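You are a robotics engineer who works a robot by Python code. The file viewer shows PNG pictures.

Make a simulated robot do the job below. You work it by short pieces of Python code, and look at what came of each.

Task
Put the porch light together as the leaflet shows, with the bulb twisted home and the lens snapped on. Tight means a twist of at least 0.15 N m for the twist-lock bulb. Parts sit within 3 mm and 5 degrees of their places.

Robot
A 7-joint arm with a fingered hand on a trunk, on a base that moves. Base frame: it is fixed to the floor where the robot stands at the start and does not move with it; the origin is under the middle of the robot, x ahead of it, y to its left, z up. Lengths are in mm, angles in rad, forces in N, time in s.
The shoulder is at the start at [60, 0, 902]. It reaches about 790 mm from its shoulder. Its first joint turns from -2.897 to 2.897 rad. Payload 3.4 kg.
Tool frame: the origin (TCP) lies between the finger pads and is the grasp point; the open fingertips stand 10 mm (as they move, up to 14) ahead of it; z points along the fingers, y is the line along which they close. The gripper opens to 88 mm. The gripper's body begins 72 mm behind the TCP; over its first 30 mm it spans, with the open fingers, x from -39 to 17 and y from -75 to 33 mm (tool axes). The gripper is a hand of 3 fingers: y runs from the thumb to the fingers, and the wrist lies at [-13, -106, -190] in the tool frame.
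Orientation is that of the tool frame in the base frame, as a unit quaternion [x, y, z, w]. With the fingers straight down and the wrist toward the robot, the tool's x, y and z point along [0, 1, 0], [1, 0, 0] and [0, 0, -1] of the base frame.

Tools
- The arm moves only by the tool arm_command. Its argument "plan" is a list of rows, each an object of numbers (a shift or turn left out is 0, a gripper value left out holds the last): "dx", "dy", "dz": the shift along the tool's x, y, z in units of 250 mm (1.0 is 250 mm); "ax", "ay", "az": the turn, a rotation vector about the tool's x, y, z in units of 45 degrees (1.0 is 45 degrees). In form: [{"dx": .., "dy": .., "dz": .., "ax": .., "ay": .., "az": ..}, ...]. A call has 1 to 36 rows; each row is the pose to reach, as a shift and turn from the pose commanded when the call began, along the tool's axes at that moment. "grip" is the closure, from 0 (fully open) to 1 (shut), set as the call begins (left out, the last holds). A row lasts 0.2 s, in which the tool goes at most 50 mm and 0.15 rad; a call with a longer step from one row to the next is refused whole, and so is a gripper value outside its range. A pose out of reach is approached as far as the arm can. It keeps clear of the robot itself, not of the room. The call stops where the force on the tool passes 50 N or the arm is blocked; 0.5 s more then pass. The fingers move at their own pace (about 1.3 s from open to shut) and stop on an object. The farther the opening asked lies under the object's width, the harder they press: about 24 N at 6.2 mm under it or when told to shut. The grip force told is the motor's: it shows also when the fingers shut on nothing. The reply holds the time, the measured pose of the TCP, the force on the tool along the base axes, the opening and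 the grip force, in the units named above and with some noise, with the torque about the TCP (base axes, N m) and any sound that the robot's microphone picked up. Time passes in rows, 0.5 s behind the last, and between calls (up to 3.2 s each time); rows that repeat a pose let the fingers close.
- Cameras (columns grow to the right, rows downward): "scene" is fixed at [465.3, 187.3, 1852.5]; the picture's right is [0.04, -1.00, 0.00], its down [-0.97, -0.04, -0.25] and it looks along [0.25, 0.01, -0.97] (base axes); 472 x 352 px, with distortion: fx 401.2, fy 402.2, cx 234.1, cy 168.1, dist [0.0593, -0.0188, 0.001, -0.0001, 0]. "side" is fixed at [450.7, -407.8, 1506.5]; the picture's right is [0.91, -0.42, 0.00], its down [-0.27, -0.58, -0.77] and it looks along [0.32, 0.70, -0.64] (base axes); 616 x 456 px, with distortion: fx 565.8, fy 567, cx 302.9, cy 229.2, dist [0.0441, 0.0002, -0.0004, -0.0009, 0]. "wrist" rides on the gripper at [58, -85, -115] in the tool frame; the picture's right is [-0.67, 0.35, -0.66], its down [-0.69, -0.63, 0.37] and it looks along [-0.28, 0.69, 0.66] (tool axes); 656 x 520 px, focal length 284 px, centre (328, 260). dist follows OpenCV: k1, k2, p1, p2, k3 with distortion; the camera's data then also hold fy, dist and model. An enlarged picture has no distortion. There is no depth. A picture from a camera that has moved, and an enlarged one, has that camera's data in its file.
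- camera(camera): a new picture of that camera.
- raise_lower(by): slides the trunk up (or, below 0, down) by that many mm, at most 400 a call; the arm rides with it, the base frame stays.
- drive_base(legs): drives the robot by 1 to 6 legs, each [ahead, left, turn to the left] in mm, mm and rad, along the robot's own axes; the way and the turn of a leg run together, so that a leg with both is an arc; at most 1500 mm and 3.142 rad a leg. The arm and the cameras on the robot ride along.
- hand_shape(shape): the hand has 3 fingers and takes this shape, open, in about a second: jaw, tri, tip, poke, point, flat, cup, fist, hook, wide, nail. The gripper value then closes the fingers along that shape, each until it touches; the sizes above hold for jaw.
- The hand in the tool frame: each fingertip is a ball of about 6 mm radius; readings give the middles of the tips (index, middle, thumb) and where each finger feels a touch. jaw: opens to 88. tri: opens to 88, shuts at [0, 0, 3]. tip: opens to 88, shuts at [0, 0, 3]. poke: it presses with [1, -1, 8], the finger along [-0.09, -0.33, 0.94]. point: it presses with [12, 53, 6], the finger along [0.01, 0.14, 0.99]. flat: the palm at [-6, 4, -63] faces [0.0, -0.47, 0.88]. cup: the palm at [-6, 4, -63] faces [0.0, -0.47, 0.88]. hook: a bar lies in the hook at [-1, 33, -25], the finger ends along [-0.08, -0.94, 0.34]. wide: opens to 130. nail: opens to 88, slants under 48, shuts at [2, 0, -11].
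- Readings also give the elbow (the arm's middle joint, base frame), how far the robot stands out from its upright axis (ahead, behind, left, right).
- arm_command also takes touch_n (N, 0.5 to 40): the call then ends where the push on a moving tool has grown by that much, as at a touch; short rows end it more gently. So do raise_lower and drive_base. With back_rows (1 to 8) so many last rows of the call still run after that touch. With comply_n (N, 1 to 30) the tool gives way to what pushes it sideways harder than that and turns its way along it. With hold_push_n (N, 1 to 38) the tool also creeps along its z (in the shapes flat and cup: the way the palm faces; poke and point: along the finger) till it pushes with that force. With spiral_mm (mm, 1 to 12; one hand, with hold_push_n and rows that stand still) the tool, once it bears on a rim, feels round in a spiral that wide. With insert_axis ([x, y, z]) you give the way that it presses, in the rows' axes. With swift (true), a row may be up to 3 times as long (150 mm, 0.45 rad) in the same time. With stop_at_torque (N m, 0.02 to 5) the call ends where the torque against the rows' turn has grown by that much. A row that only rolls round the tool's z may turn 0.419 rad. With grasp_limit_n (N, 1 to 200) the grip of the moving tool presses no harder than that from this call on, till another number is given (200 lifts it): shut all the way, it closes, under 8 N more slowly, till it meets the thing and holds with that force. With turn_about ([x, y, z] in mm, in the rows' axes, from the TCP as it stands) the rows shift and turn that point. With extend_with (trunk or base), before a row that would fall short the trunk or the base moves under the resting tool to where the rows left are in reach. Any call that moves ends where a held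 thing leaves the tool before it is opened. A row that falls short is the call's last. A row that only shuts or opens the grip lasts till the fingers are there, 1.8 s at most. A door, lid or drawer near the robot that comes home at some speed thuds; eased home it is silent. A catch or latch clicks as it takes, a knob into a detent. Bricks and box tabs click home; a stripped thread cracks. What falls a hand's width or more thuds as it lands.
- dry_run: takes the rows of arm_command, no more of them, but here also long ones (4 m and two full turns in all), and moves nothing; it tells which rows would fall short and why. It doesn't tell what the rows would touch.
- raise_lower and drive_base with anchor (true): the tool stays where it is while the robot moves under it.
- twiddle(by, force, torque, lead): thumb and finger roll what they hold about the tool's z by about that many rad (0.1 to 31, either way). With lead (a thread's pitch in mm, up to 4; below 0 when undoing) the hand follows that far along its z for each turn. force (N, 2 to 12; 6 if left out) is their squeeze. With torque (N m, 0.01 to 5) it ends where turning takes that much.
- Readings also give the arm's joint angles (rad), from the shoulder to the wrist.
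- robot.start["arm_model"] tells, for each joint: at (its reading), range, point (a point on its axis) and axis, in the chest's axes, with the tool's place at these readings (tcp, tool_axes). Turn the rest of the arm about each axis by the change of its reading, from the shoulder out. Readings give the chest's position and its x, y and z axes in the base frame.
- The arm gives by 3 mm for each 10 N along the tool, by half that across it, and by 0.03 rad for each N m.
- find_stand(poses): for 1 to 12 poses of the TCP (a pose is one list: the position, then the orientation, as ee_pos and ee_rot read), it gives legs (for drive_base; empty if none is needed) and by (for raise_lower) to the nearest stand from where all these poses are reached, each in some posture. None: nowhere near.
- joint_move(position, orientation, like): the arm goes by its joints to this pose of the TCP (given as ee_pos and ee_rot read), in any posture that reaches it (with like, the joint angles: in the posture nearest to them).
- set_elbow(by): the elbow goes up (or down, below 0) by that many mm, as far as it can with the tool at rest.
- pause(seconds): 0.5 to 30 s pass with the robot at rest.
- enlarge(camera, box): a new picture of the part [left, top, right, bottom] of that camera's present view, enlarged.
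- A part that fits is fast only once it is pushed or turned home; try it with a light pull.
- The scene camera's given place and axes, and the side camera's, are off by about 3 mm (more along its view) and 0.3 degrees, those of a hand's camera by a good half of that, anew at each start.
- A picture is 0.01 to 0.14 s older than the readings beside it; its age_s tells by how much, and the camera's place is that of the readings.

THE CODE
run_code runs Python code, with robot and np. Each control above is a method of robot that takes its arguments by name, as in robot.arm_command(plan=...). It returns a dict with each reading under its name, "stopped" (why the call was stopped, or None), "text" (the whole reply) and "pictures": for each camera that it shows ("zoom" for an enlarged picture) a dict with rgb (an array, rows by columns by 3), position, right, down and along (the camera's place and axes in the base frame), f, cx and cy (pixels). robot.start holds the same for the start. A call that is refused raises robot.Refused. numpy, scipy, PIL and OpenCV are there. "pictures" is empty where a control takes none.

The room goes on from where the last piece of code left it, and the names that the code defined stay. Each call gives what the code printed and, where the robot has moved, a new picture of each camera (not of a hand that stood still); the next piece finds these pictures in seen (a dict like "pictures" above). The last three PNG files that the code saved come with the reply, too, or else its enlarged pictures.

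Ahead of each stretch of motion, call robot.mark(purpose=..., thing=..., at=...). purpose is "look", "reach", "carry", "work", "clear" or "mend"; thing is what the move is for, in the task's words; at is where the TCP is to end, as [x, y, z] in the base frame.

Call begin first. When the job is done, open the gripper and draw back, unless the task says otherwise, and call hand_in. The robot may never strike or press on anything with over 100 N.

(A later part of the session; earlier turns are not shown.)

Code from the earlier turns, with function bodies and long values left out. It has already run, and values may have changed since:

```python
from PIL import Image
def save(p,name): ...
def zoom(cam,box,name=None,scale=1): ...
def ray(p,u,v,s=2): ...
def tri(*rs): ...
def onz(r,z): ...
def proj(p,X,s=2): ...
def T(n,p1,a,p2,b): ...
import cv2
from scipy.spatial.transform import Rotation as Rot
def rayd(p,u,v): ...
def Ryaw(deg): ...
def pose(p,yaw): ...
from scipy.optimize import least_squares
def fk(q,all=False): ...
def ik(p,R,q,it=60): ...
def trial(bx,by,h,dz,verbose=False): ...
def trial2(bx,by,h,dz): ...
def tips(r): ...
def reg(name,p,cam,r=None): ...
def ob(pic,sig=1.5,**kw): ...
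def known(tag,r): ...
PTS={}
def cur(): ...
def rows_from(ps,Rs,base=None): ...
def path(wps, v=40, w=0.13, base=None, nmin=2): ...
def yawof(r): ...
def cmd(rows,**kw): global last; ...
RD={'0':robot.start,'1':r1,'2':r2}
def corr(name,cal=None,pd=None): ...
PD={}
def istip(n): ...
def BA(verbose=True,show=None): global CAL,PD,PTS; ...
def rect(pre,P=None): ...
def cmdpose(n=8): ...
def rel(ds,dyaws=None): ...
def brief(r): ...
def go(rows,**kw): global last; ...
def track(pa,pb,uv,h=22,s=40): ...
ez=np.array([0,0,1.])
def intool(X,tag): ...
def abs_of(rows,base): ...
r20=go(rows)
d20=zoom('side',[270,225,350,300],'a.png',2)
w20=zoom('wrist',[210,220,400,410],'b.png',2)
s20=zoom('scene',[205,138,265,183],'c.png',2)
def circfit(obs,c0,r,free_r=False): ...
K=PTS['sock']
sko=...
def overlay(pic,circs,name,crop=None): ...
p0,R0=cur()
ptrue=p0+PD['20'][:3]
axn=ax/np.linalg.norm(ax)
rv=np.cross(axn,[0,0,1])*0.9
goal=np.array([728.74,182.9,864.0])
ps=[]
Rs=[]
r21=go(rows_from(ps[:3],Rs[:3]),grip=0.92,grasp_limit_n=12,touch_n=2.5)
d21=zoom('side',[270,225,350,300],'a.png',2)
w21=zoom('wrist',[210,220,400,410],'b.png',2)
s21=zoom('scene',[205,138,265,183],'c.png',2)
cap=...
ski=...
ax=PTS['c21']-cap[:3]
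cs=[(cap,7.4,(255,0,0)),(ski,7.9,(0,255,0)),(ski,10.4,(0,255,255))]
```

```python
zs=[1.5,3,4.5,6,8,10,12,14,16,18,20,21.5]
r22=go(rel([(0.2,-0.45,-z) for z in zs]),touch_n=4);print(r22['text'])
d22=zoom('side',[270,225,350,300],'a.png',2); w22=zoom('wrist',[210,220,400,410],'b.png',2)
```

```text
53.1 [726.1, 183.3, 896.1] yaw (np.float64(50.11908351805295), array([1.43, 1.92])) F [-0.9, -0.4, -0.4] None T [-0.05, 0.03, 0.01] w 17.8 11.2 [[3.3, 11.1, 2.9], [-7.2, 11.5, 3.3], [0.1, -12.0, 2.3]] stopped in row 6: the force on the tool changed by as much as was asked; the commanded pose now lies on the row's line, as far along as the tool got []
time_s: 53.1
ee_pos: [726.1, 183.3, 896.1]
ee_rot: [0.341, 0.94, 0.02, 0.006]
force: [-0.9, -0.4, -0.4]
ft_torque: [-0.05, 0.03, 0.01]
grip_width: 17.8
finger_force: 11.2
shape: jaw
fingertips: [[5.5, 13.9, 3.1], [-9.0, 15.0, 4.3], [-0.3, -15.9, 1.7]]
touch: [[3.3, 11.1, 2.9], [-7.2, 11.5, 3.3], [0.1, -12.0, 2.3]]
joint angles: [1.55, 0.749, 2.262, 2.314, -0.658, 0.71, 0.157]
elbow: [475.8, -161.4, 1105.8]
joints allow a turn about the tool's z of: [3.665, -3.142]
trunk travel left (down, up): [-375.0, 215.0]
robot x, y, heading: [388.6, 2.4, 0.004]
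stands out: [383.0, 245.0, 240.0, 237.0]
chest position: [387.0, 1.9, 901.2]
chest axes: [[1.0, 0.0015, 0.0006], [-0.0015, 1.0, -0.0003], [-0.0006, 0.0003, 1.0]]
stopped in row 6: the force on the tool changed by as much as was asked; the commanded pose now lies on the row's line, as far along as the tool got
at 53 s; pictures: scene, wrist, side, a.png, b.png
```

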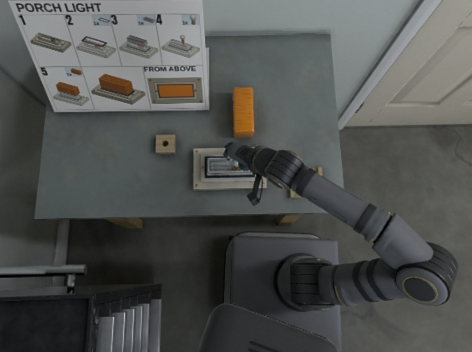

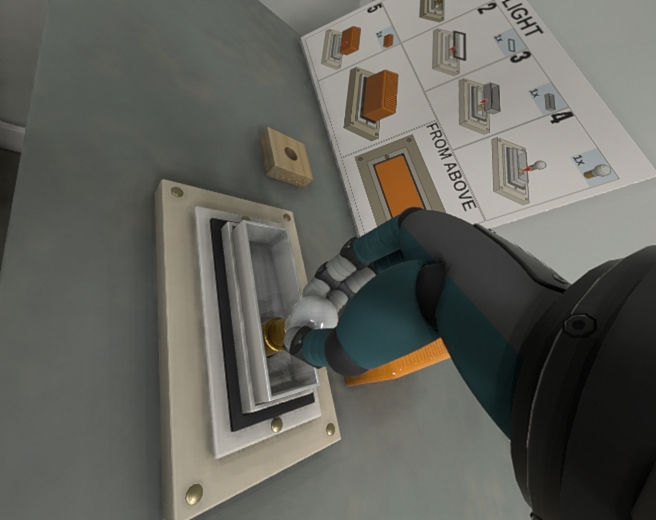

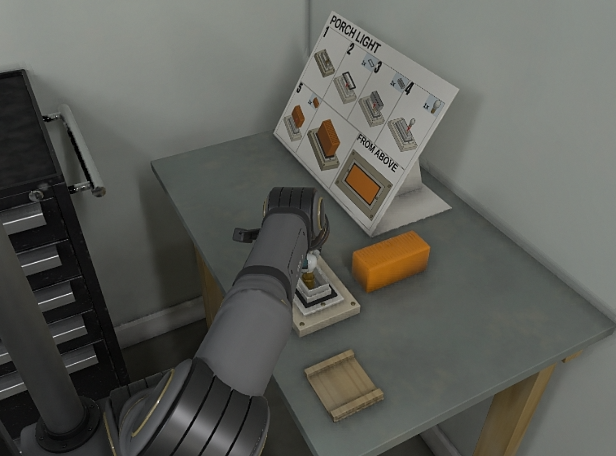

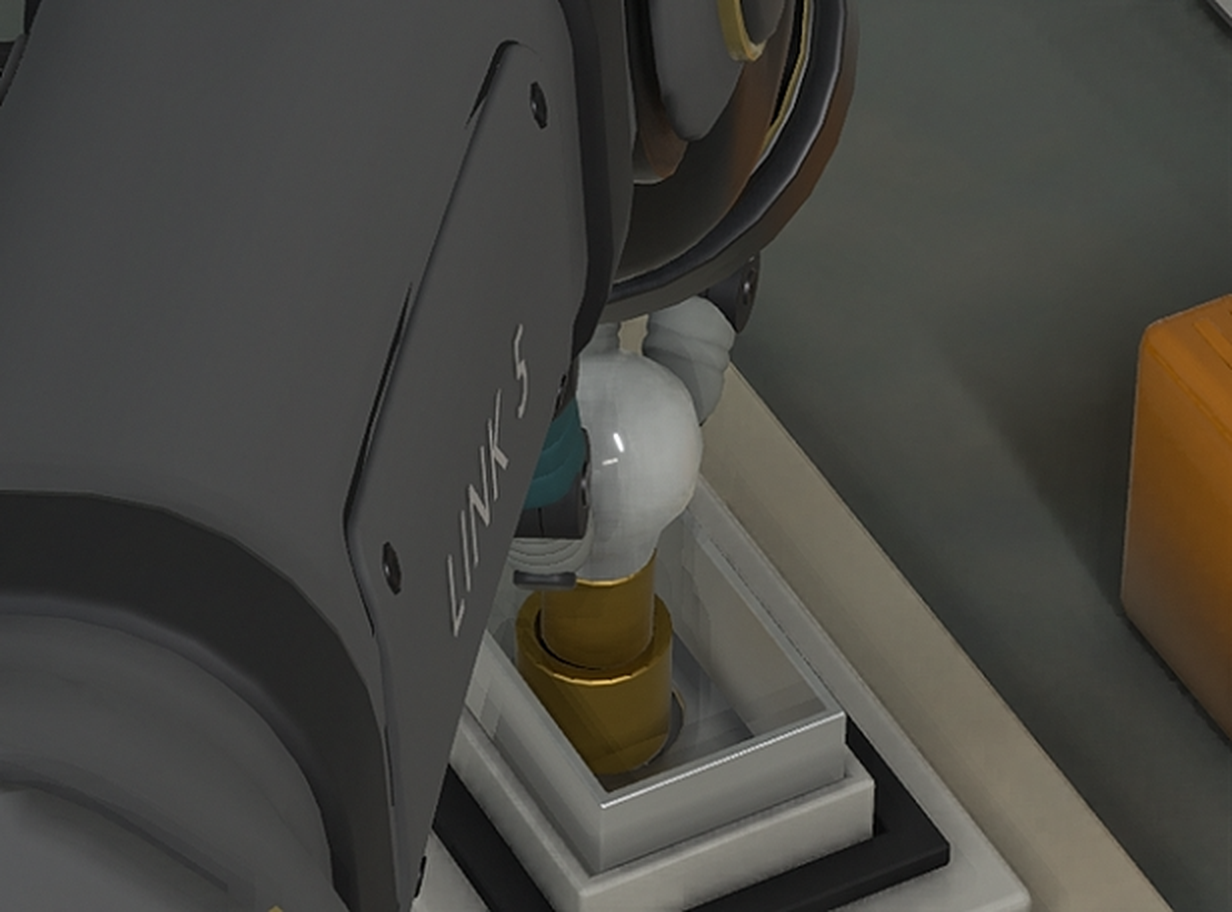

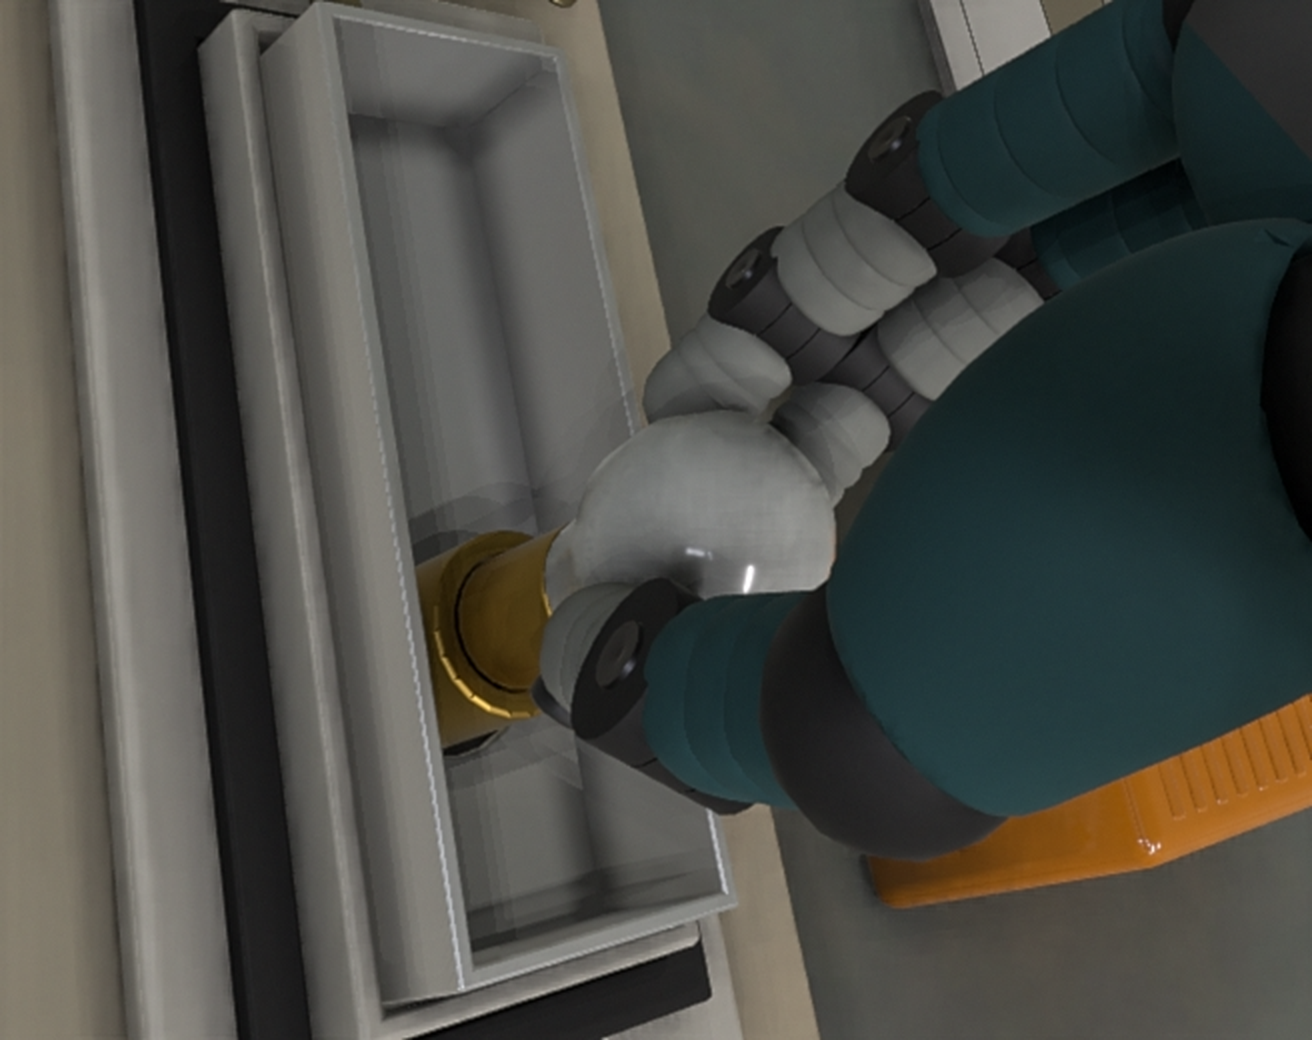

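```python
robot.mark(purpose='work',thing='bulb',at=[726,183,881])
p0,R0=cur();ia=R0.inv().apply([0,0,-1])
r23=go([{}]*3,hold_push_n=6,spiral_mm=2,insert_axis=[float(x) for x in ia]);print(r23['text'])
d23=zoom('side',[270,225,350,300],'a.png',2); w23=zoom('wrist',[210,220,400,410],'b.png',2)
```

```text
70.9 [726.3, 184.0, 886.4] yaw (np.float64(49.97345897898378), array([1.58, 1.99])) F [-2.3, -0.4, 3.0] [-1.59, 0.06, 3.91] T [-0.02, 0.05, -0.02] w 18.2 12.4 [[2.5, 9.9, 3.2], [-6.3, 10.9, 2.7], [0.3, -11.6, 2.1]] None []
time_s: 70.9
ee_pos: [726.3, 184.0, 886.4]
ee_rot: [0.342, 0.939, 0.021, 0.007]
force: [-2.3, -0.4, 3.0]
mean force: [-1.59, 0.06, 3.91]
ft_torque: [-0.02, 0.05, -0.02]
grip_width: 18.2
finger_force: 12.4
shape: jaw
fingertips: [[4.7, 13.1, 3.4], [-8.7, 13.7, 2.5], [-0.3, -15.9, 1.7]]
touch: [[2.5, 9.9, 3.2], [-6.3, 10.9, 2.7], [0.3, -11.6, 2.1]]
joint angles: [1.548, 0.747, 2.244, 2.344, -0.682, 0.675, 0.173]
elbow: [475.8, -161.4, 1105.8]
joints allow a turn about the tool's z of: [3.665, -3.142]
the tool went since the first touch: [-0.5, -0.2, -1.1]
trunk travel left (down, up): [-375.0, 215.0]
robot x, y, heading: [388.6, 2.4, 0.004]
stands out: [383.0, 245.0, 240.0, 237.0]
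chest position: [386.6, 1.9, 901.3]
chest axes: [[1.0, 0.0015, 0.0011], [-0.0015, 1.0, -0.0003], [-0.0011, 0.0003, 1.0]]
at 71 s; pictures: scene, wrist, side, a.png, b.png
```

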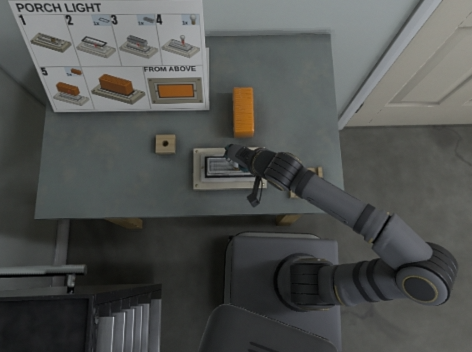

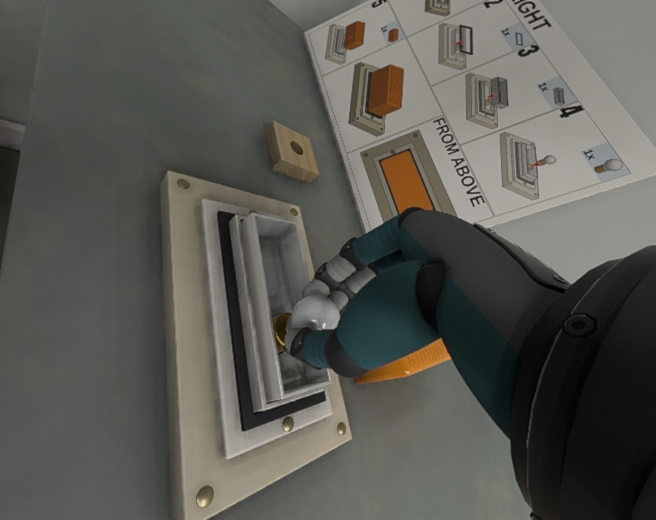

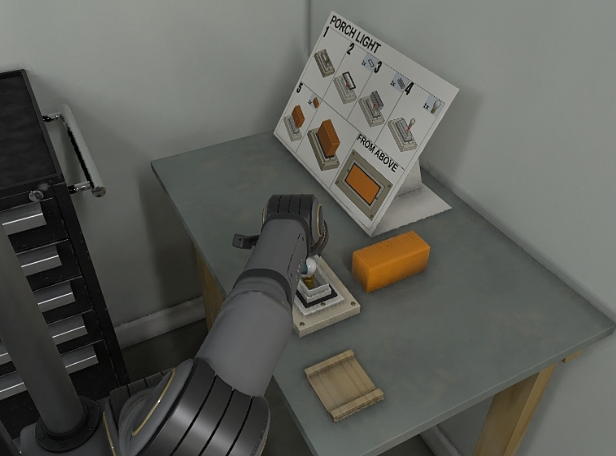

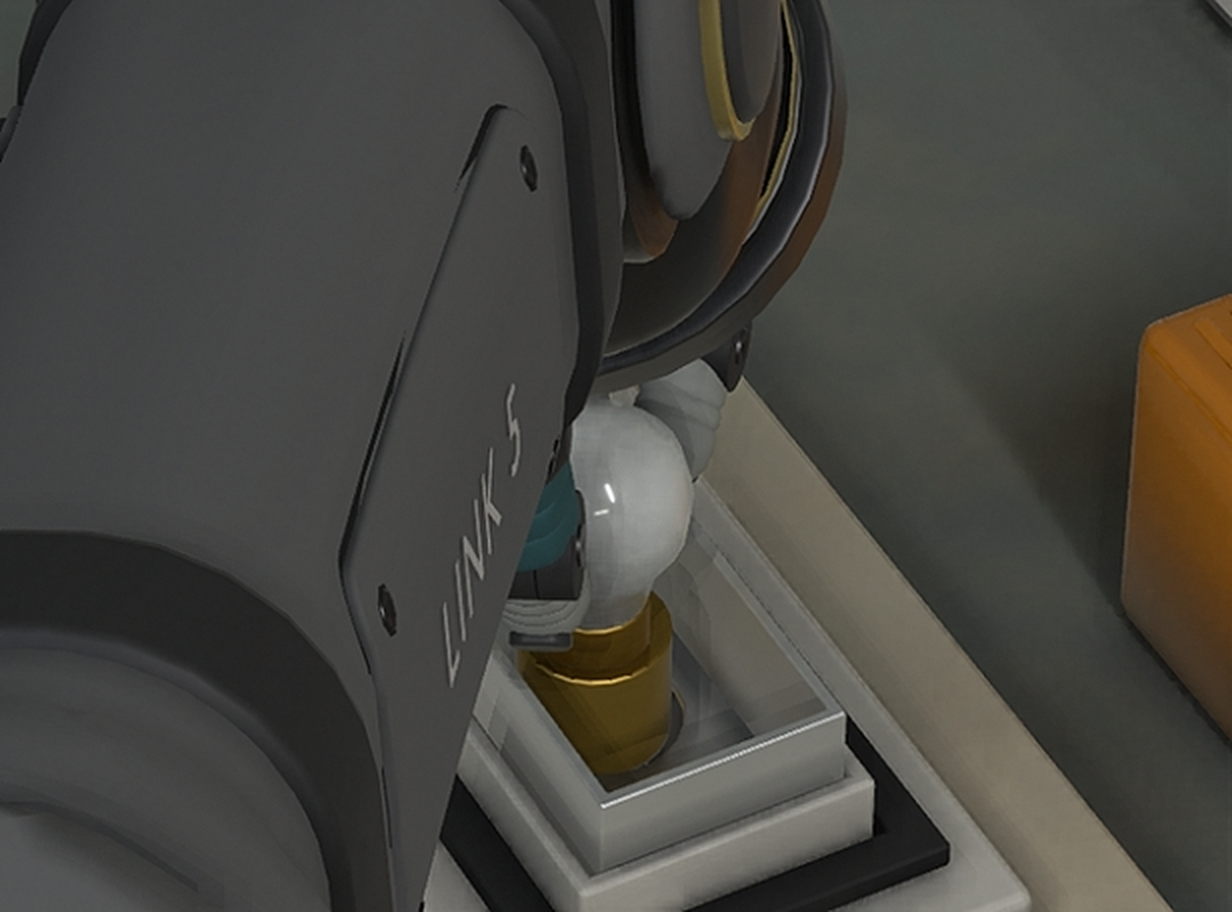

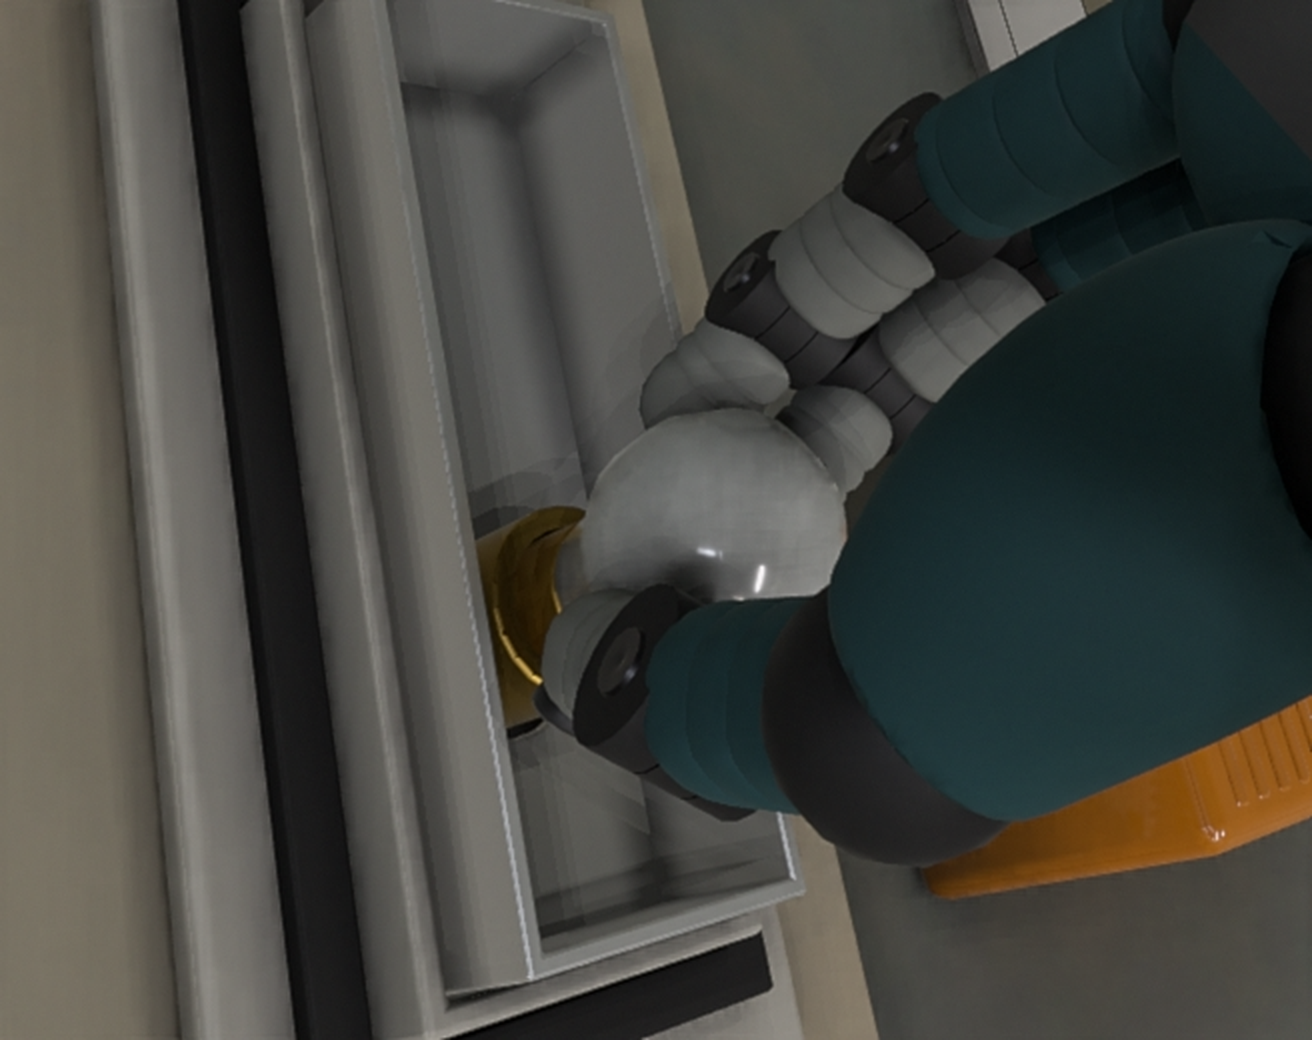

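```python
cb_=np.array([-3.0,-0.5,2.5])
def twist_rows(angs):
    p0,R0=cur();c=p0+R0.apply(cb_);ps=[];Rs=[]
    for a in angs:
        Rr=Rot.from_euler('z',-a);ps.append(c+Rr.apply(p0-c));Rs.append(Rr*R0)
    return rows_from(ps,Rs)
rows=twist_rows(np.arange(1,35)*0.055)
t=robot.dry_run(plan=rows)['text'];print(t)
if 'every row is in reach' in t:
    robot.mark(purpose='work',thing='bulb',at=[728,185,884])
    r24=go(rows,hold_push_n=5,stop_at_torque=0.13);print(r24['text'])
    d24=zoom('side',[270,225,350,300],'a.png',2); w24=zoom('wrist',[210,220,400,410],'b.png',2)
```

```text
every row is in reach
fingertips at the last pose, as now bent (base frame): [[744.0, 176.0, 881.0], [733.0, 167.0, 881.0], [724.0, 197.0, 881.0]]
79.7 [733.5, 185.6, 879.2] yaw (np.float64(-56.508857112931885), array([ 1.71, -2.12])) F [4.0, 4.0, -1.7] None T [-0.03, -0.02, 0.07] w 15.6 11.9 [[2.1, 8.1, -0.3], [-8.3, 12.0, 0.9], [2.5, -9.3, -1.2]] None []
time_s: 79.7
ee_pos: [733.5, 185.6, 879.2]
ee_rot: [0.957, 0.288, 0.009, 0.022]
force: [4.0, 4.0, -1.7]
ft_torque: [-0.03, -0.02, 0.07]
grip_width: 15.6
finger_force: 11.9
shape: jaw
fingertips: [[5.5, 8.7, 2.2], [-8.7, 13.7, 2.5], [3.8, -10.4, 2.3]]
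touch: [[2.1, 8.1, -0.3], [-8.3, 12.0, 0.9], [2.5, -9.3, -1.2]]
joint angles: [1.604, -0.063, 2.491, 1.944, -0.628, 1.415, 2.059]
elbow: [469.2, 42.8, 1161.0]
joints allow a turn about the tool's z of: [1.745, -5.061]
trunk travel left (down, up): [-375.0, 215.0]
robot x, y, heading: [388.6, 2.4, 0.004]
stands out: [379.0, 245.0, 330.0, 237.0]
chest position: [387.0, 2.0, 901.0]
chest axes: [[1.0, 0.0016, 0.0001], [-0.0016, 1.0, -0.0015], [-0.0001, 0.0015, 1.0]]
at 80 s; pictures: scene, wrist, side, a.png, b.png
```

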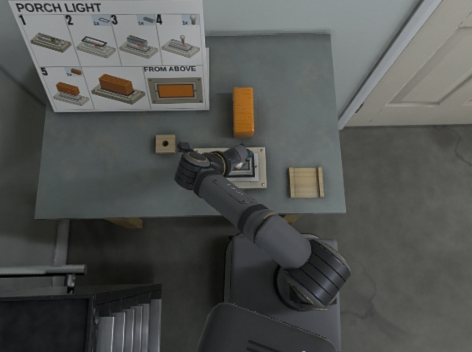

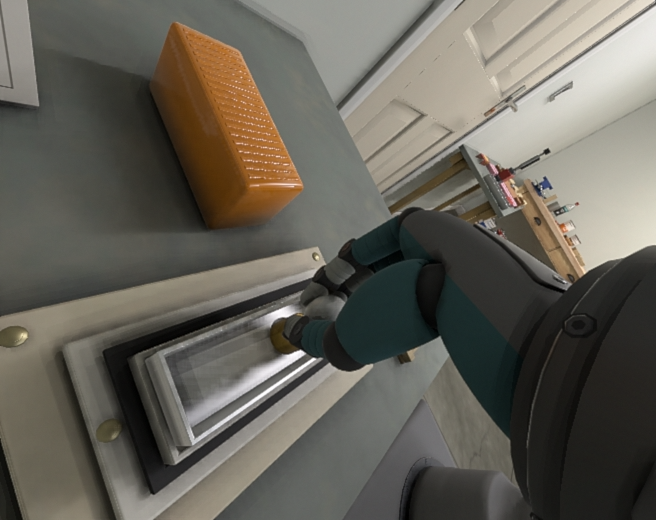

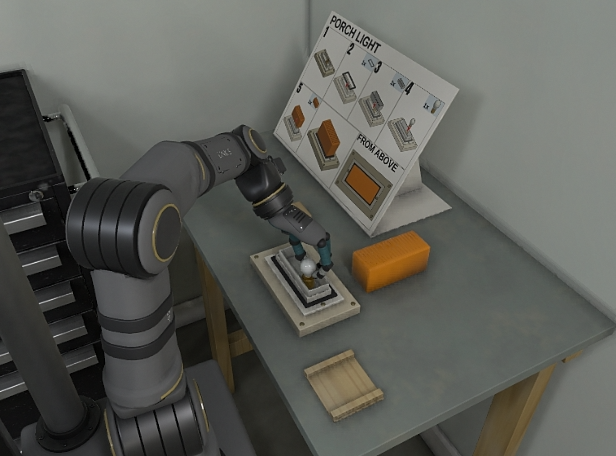

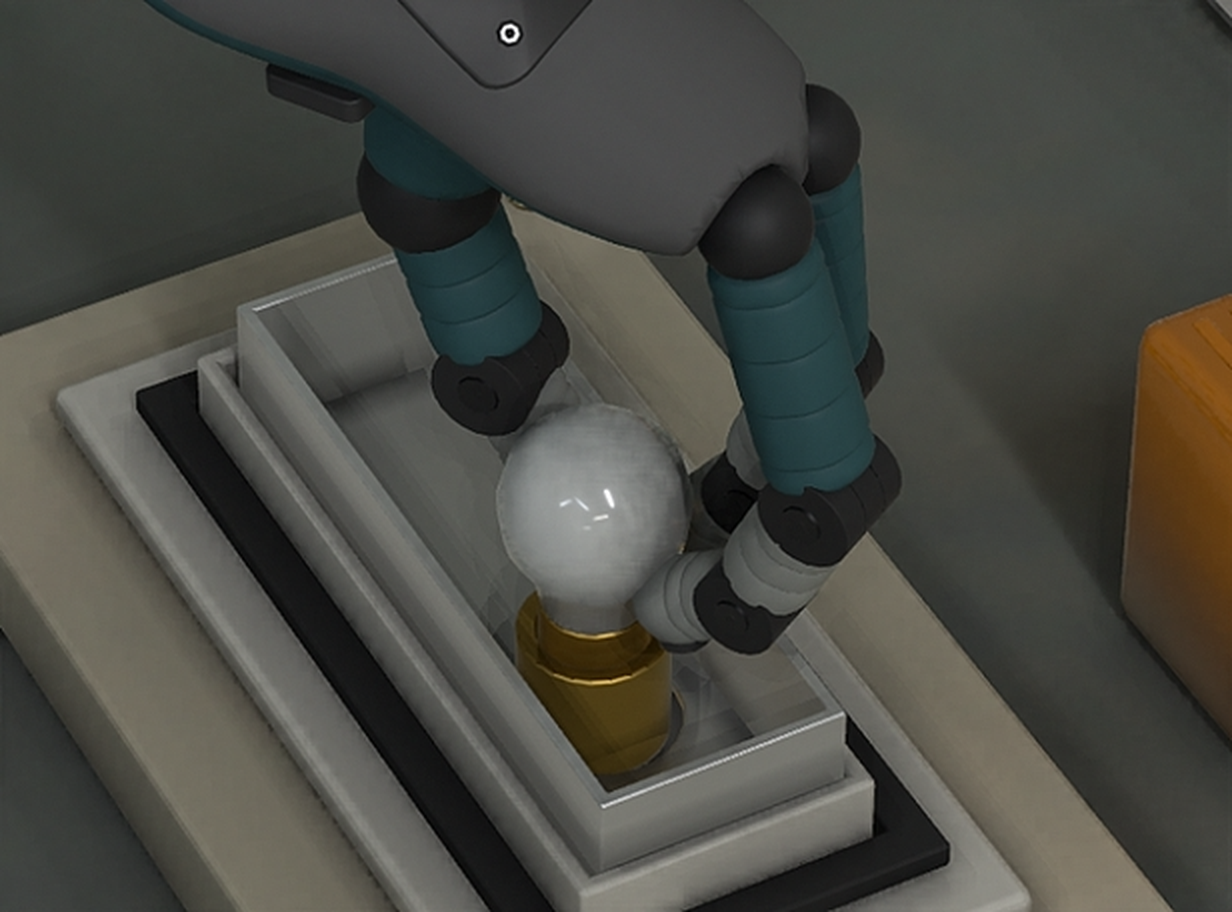

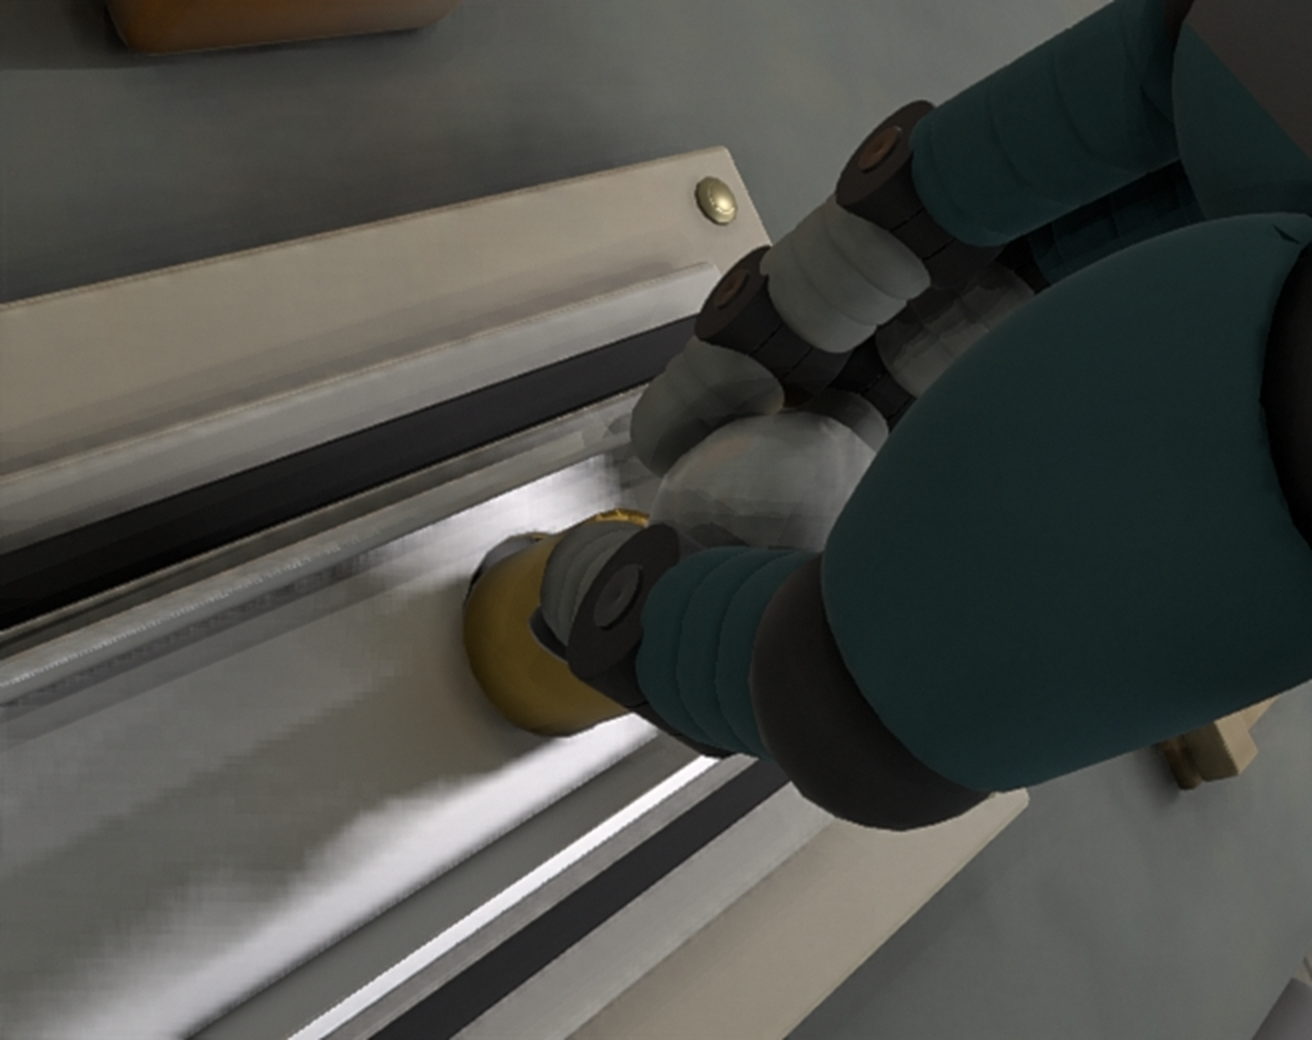

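```python
RD['24']=r24;reg('d24',d24,'side');reg('w24',w24,'wrist','24');reg('d23',d23,'side')
w24b=zoom('wrist',[0,200,380,500],'a.png',2);reg('w24b',w24b,'wrist','24')
s24=zoom('scene',[205,138,265,183],'c.png',2);reg('s24',s24,'scene')
print('bulb centre',tri(ray(corr('d24'),594,500),(np.array([728.73,182.85,0]),ez)))
for k in ('sFL','sL','sFR','xNL','xFL'):print(k,proj(corr('w24b'),PTS[k]))
cp=cmdpose(6)
```

```text
bulb centre (array([728.71, 182.86, 883.93]), [np.float64(0.024451267396994197), np.float64(0.024451267396928385)])
sFL [ 53.68 485.56]
sL [386.3  808.35]
sFR [1094.7   200.92]
xNL [668.33 856.85]
xFL [551.01 540.13]
commanded [732.33 183.85 878.23] measured [733.5, 185.6, 879.2] rot diff deg [ 1.    0.02 -0.86]
at 80 s; pictures: scene, wrist, side, a.png, c.png
```

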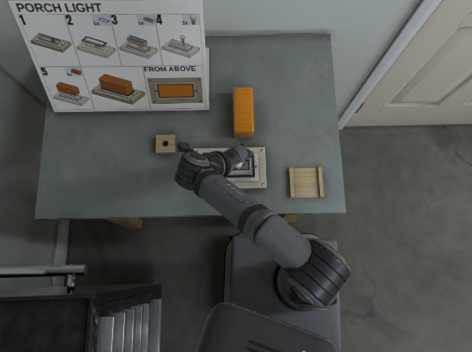

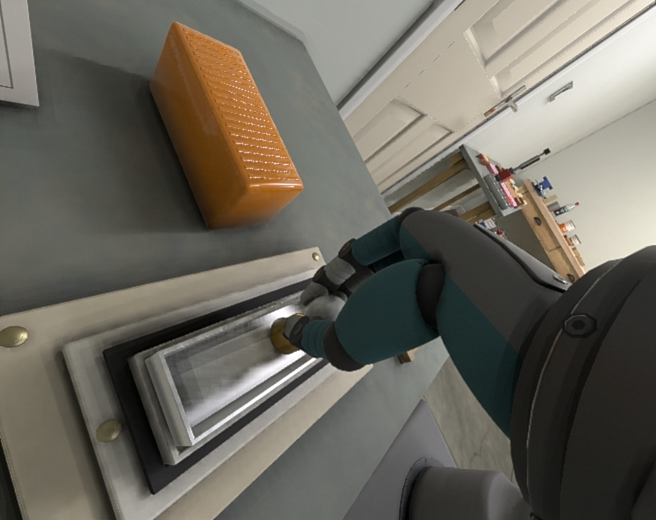

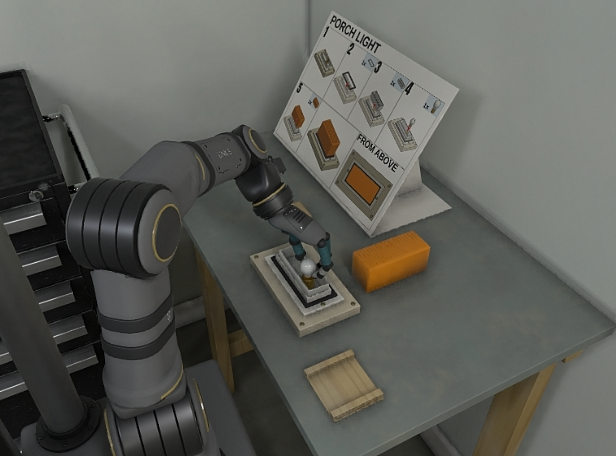

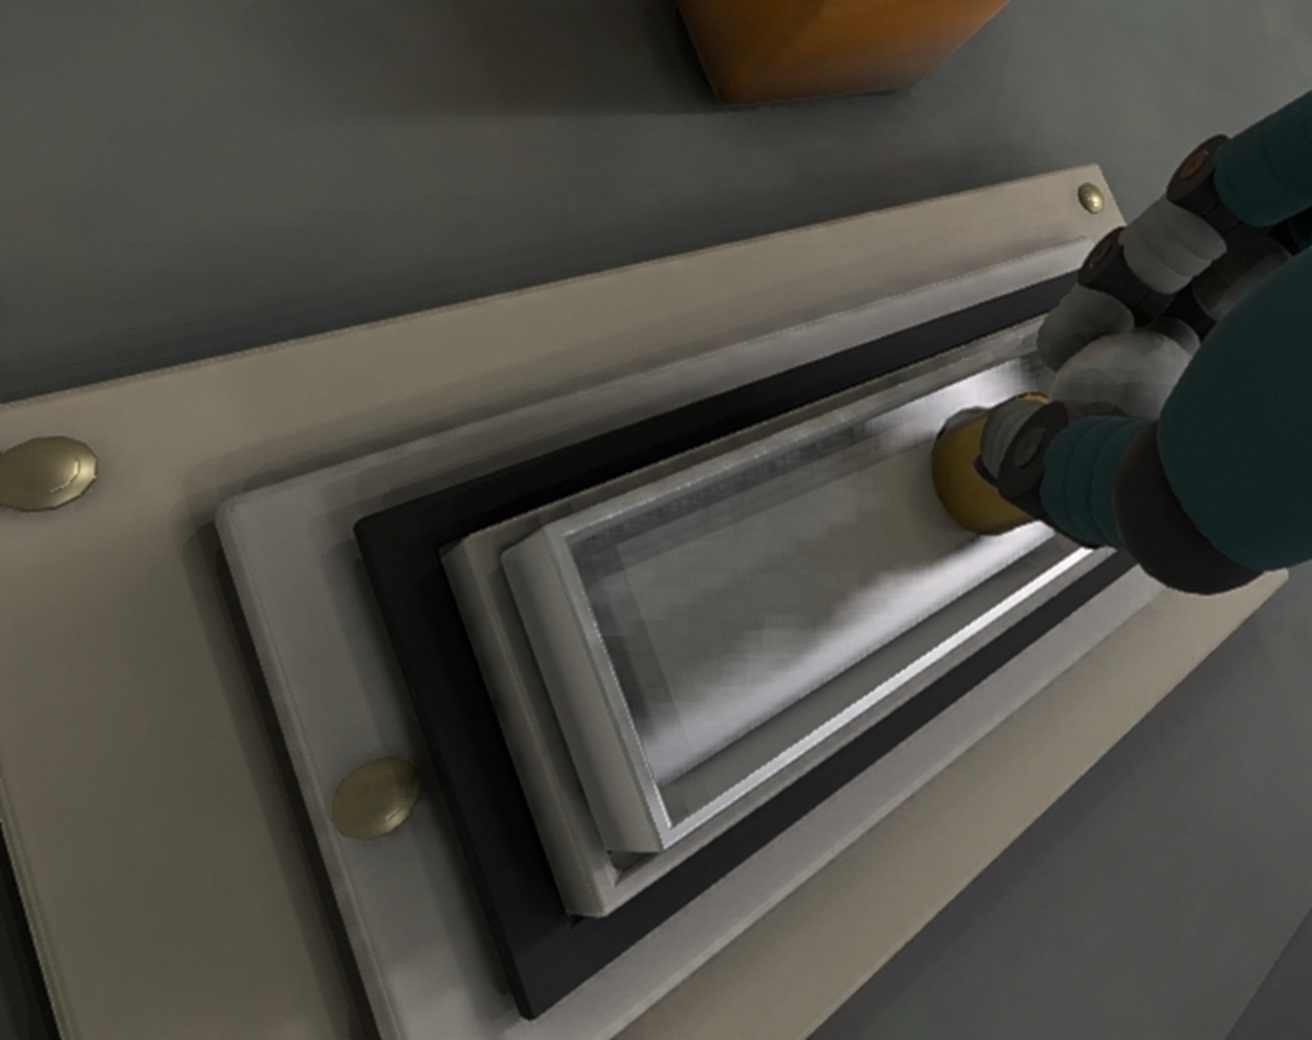

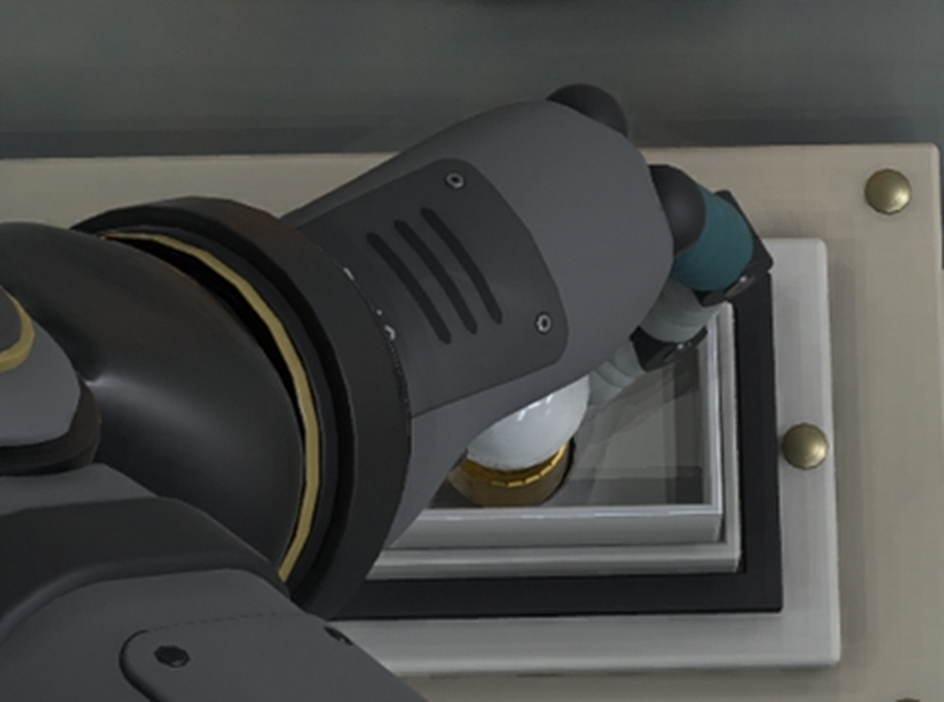

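```python
BC=np.array([728.72,182.86,883.9]);cb_=np.array([-2.6,-0.3,3.0])
robot.mark(purpose='mend',thing='bulb',at=[730,185,887])
tg=BC-Ryaw(-25).apply(cb_)
rows=[{},{}]+path([(tg,Ryaw(-25))],v=5,w=0.12,base=cp)
r25=go(rows,grip=0.58);print(tg,r25['fingertips'])
d25=zoom('side',[270,225,350,300],'a.png',2); w25=zoom('wrist',[210,220,400,410],'b.png',2)
RD['25']=r25;reg('d25',d25,'side');reg('w25',w25,'wrist','25')
print(proj(corr('w25'),BC),[proj(corr('d25'),X) for X in tips(r25)],proj(corr('d25'),BC))
```

```text
83.7 [730.7, 186.9, 887.4] yaw (np.float64(-25.576254744835477), array([-0.16,  0.04])) F [-0.4, -0.7, -0.5] None T [-0.02, 0.01, 0.0] w 36.6 0.0 None None []
[730.09 185.09 886.9 ] [[5.2, 24.1, 2.6], [-10.2, 25.1, 3.2], [0.4, -24.9, 2.1]]
[724.3  574.52] [array([777.53, 447.06]), array([786.1 , 531.35]), array([406.18, 464.05])] [594.27 500.12]
at 84 s; pictures: scene, wrist, side, a.png, b.png
```

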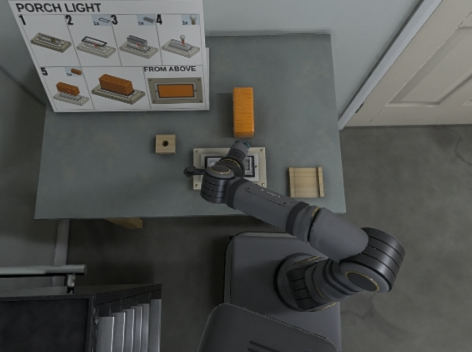

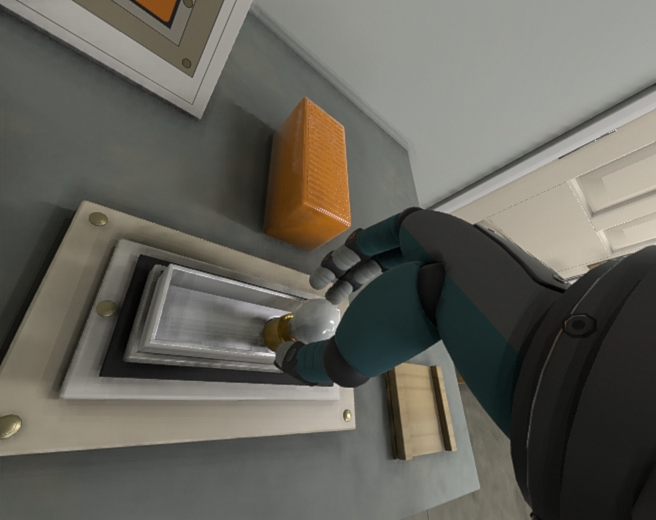

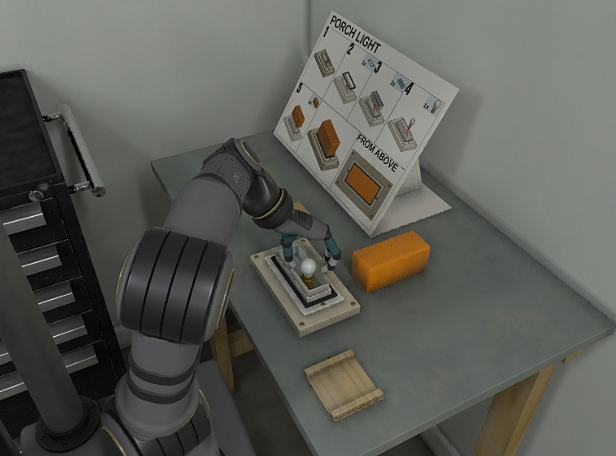

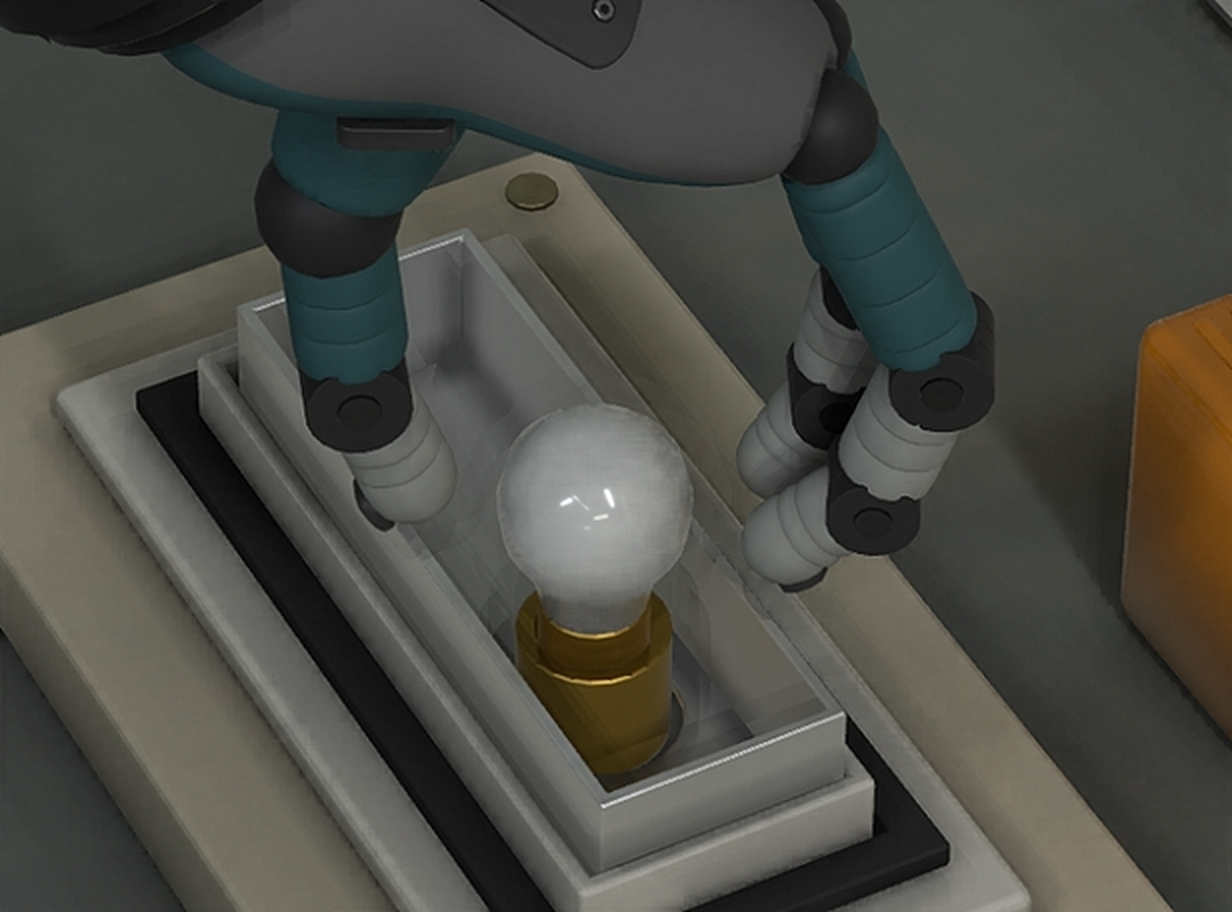

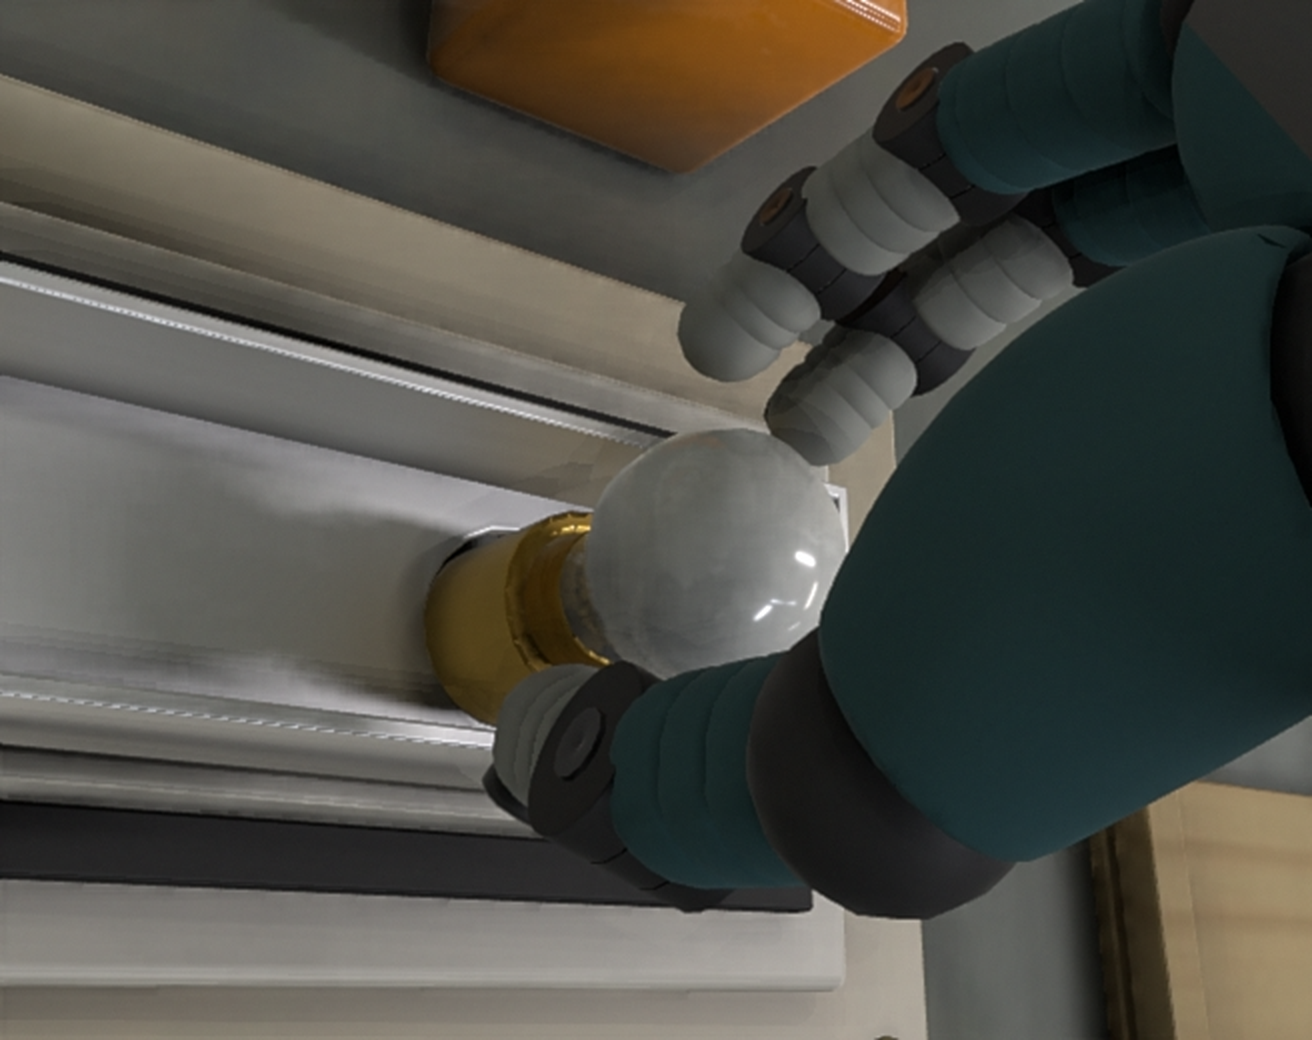

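```python
rw=dict(dx=-1.7/250,dy=-0.4/250,dz=0.0)
r26=go([rw]*4,grip=1.0,grasp_limit_n=20);print(r26['text'])
w26=zoom('wrist',[210,220,400,410],'b.png',2);d26=zoom('side',[270,225,350,300],'a.png',2)
```

```text
85.2 [728.9, 183.1, 885.5] yaw (np.float64(-25.576254744835477), array([-0.16,  0.04])) F [-0.9, 0.2, -0.1] [-0.17, 0.15, 0.04] T [0.01, 0.0, 0.0] w 19.8 13.9 [[3.6, 10.4, 2.3], [-6.8, 12.2, 1.4], [-0.2, -12.0, 2.5]] None []
time_s: 85.2
ee_pos: [728.9, 183.1, 885.5]
ee_rot: [0.846, 0.533, -0.001, -0.001]
force: [-0.9, 0.2, -0.1]
mean force: [-0.17, 0.15, 0.04]
ft_torque: [0.01, 0.0, 0.0]
grip_width: 19.8
finger_force: 13.9
shape: jaw
fingertips: [[5.0, 14.7, 2.4], [-9.2, 15.0, 3.4], [0.3, -16.2, 2.5]]
touch: [[3.6, 10.4, 2.3], [-6.8, 12.2, 1.4], [-0.2, -12.0, 2.5]]
joint angles: [1.23, 0.34, 2.241, 2.159, -0.955, 1.297, 1.805]
elbow: [494.9, -53.6, 1154.6]
joints allow a turn about the tool's z of: [2.269, -4.363]
trunk travel left (down, up): [-375.0, 215.0]
robot x, y, heading: [388.6, 2.4, 0.004]
stands out: [385.0, 245.0, 301.0, 237.0]
chest position: [385.8, 1.9, 902.0]
chest axes: [[1.0, 0.0016, 0.0006], [-0.0016, 1.0, -0.0008], [-0.0006, 0.0008, 1.0]]
at 85 s; pictures: scene, wrist, side, b.png, a.png
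```

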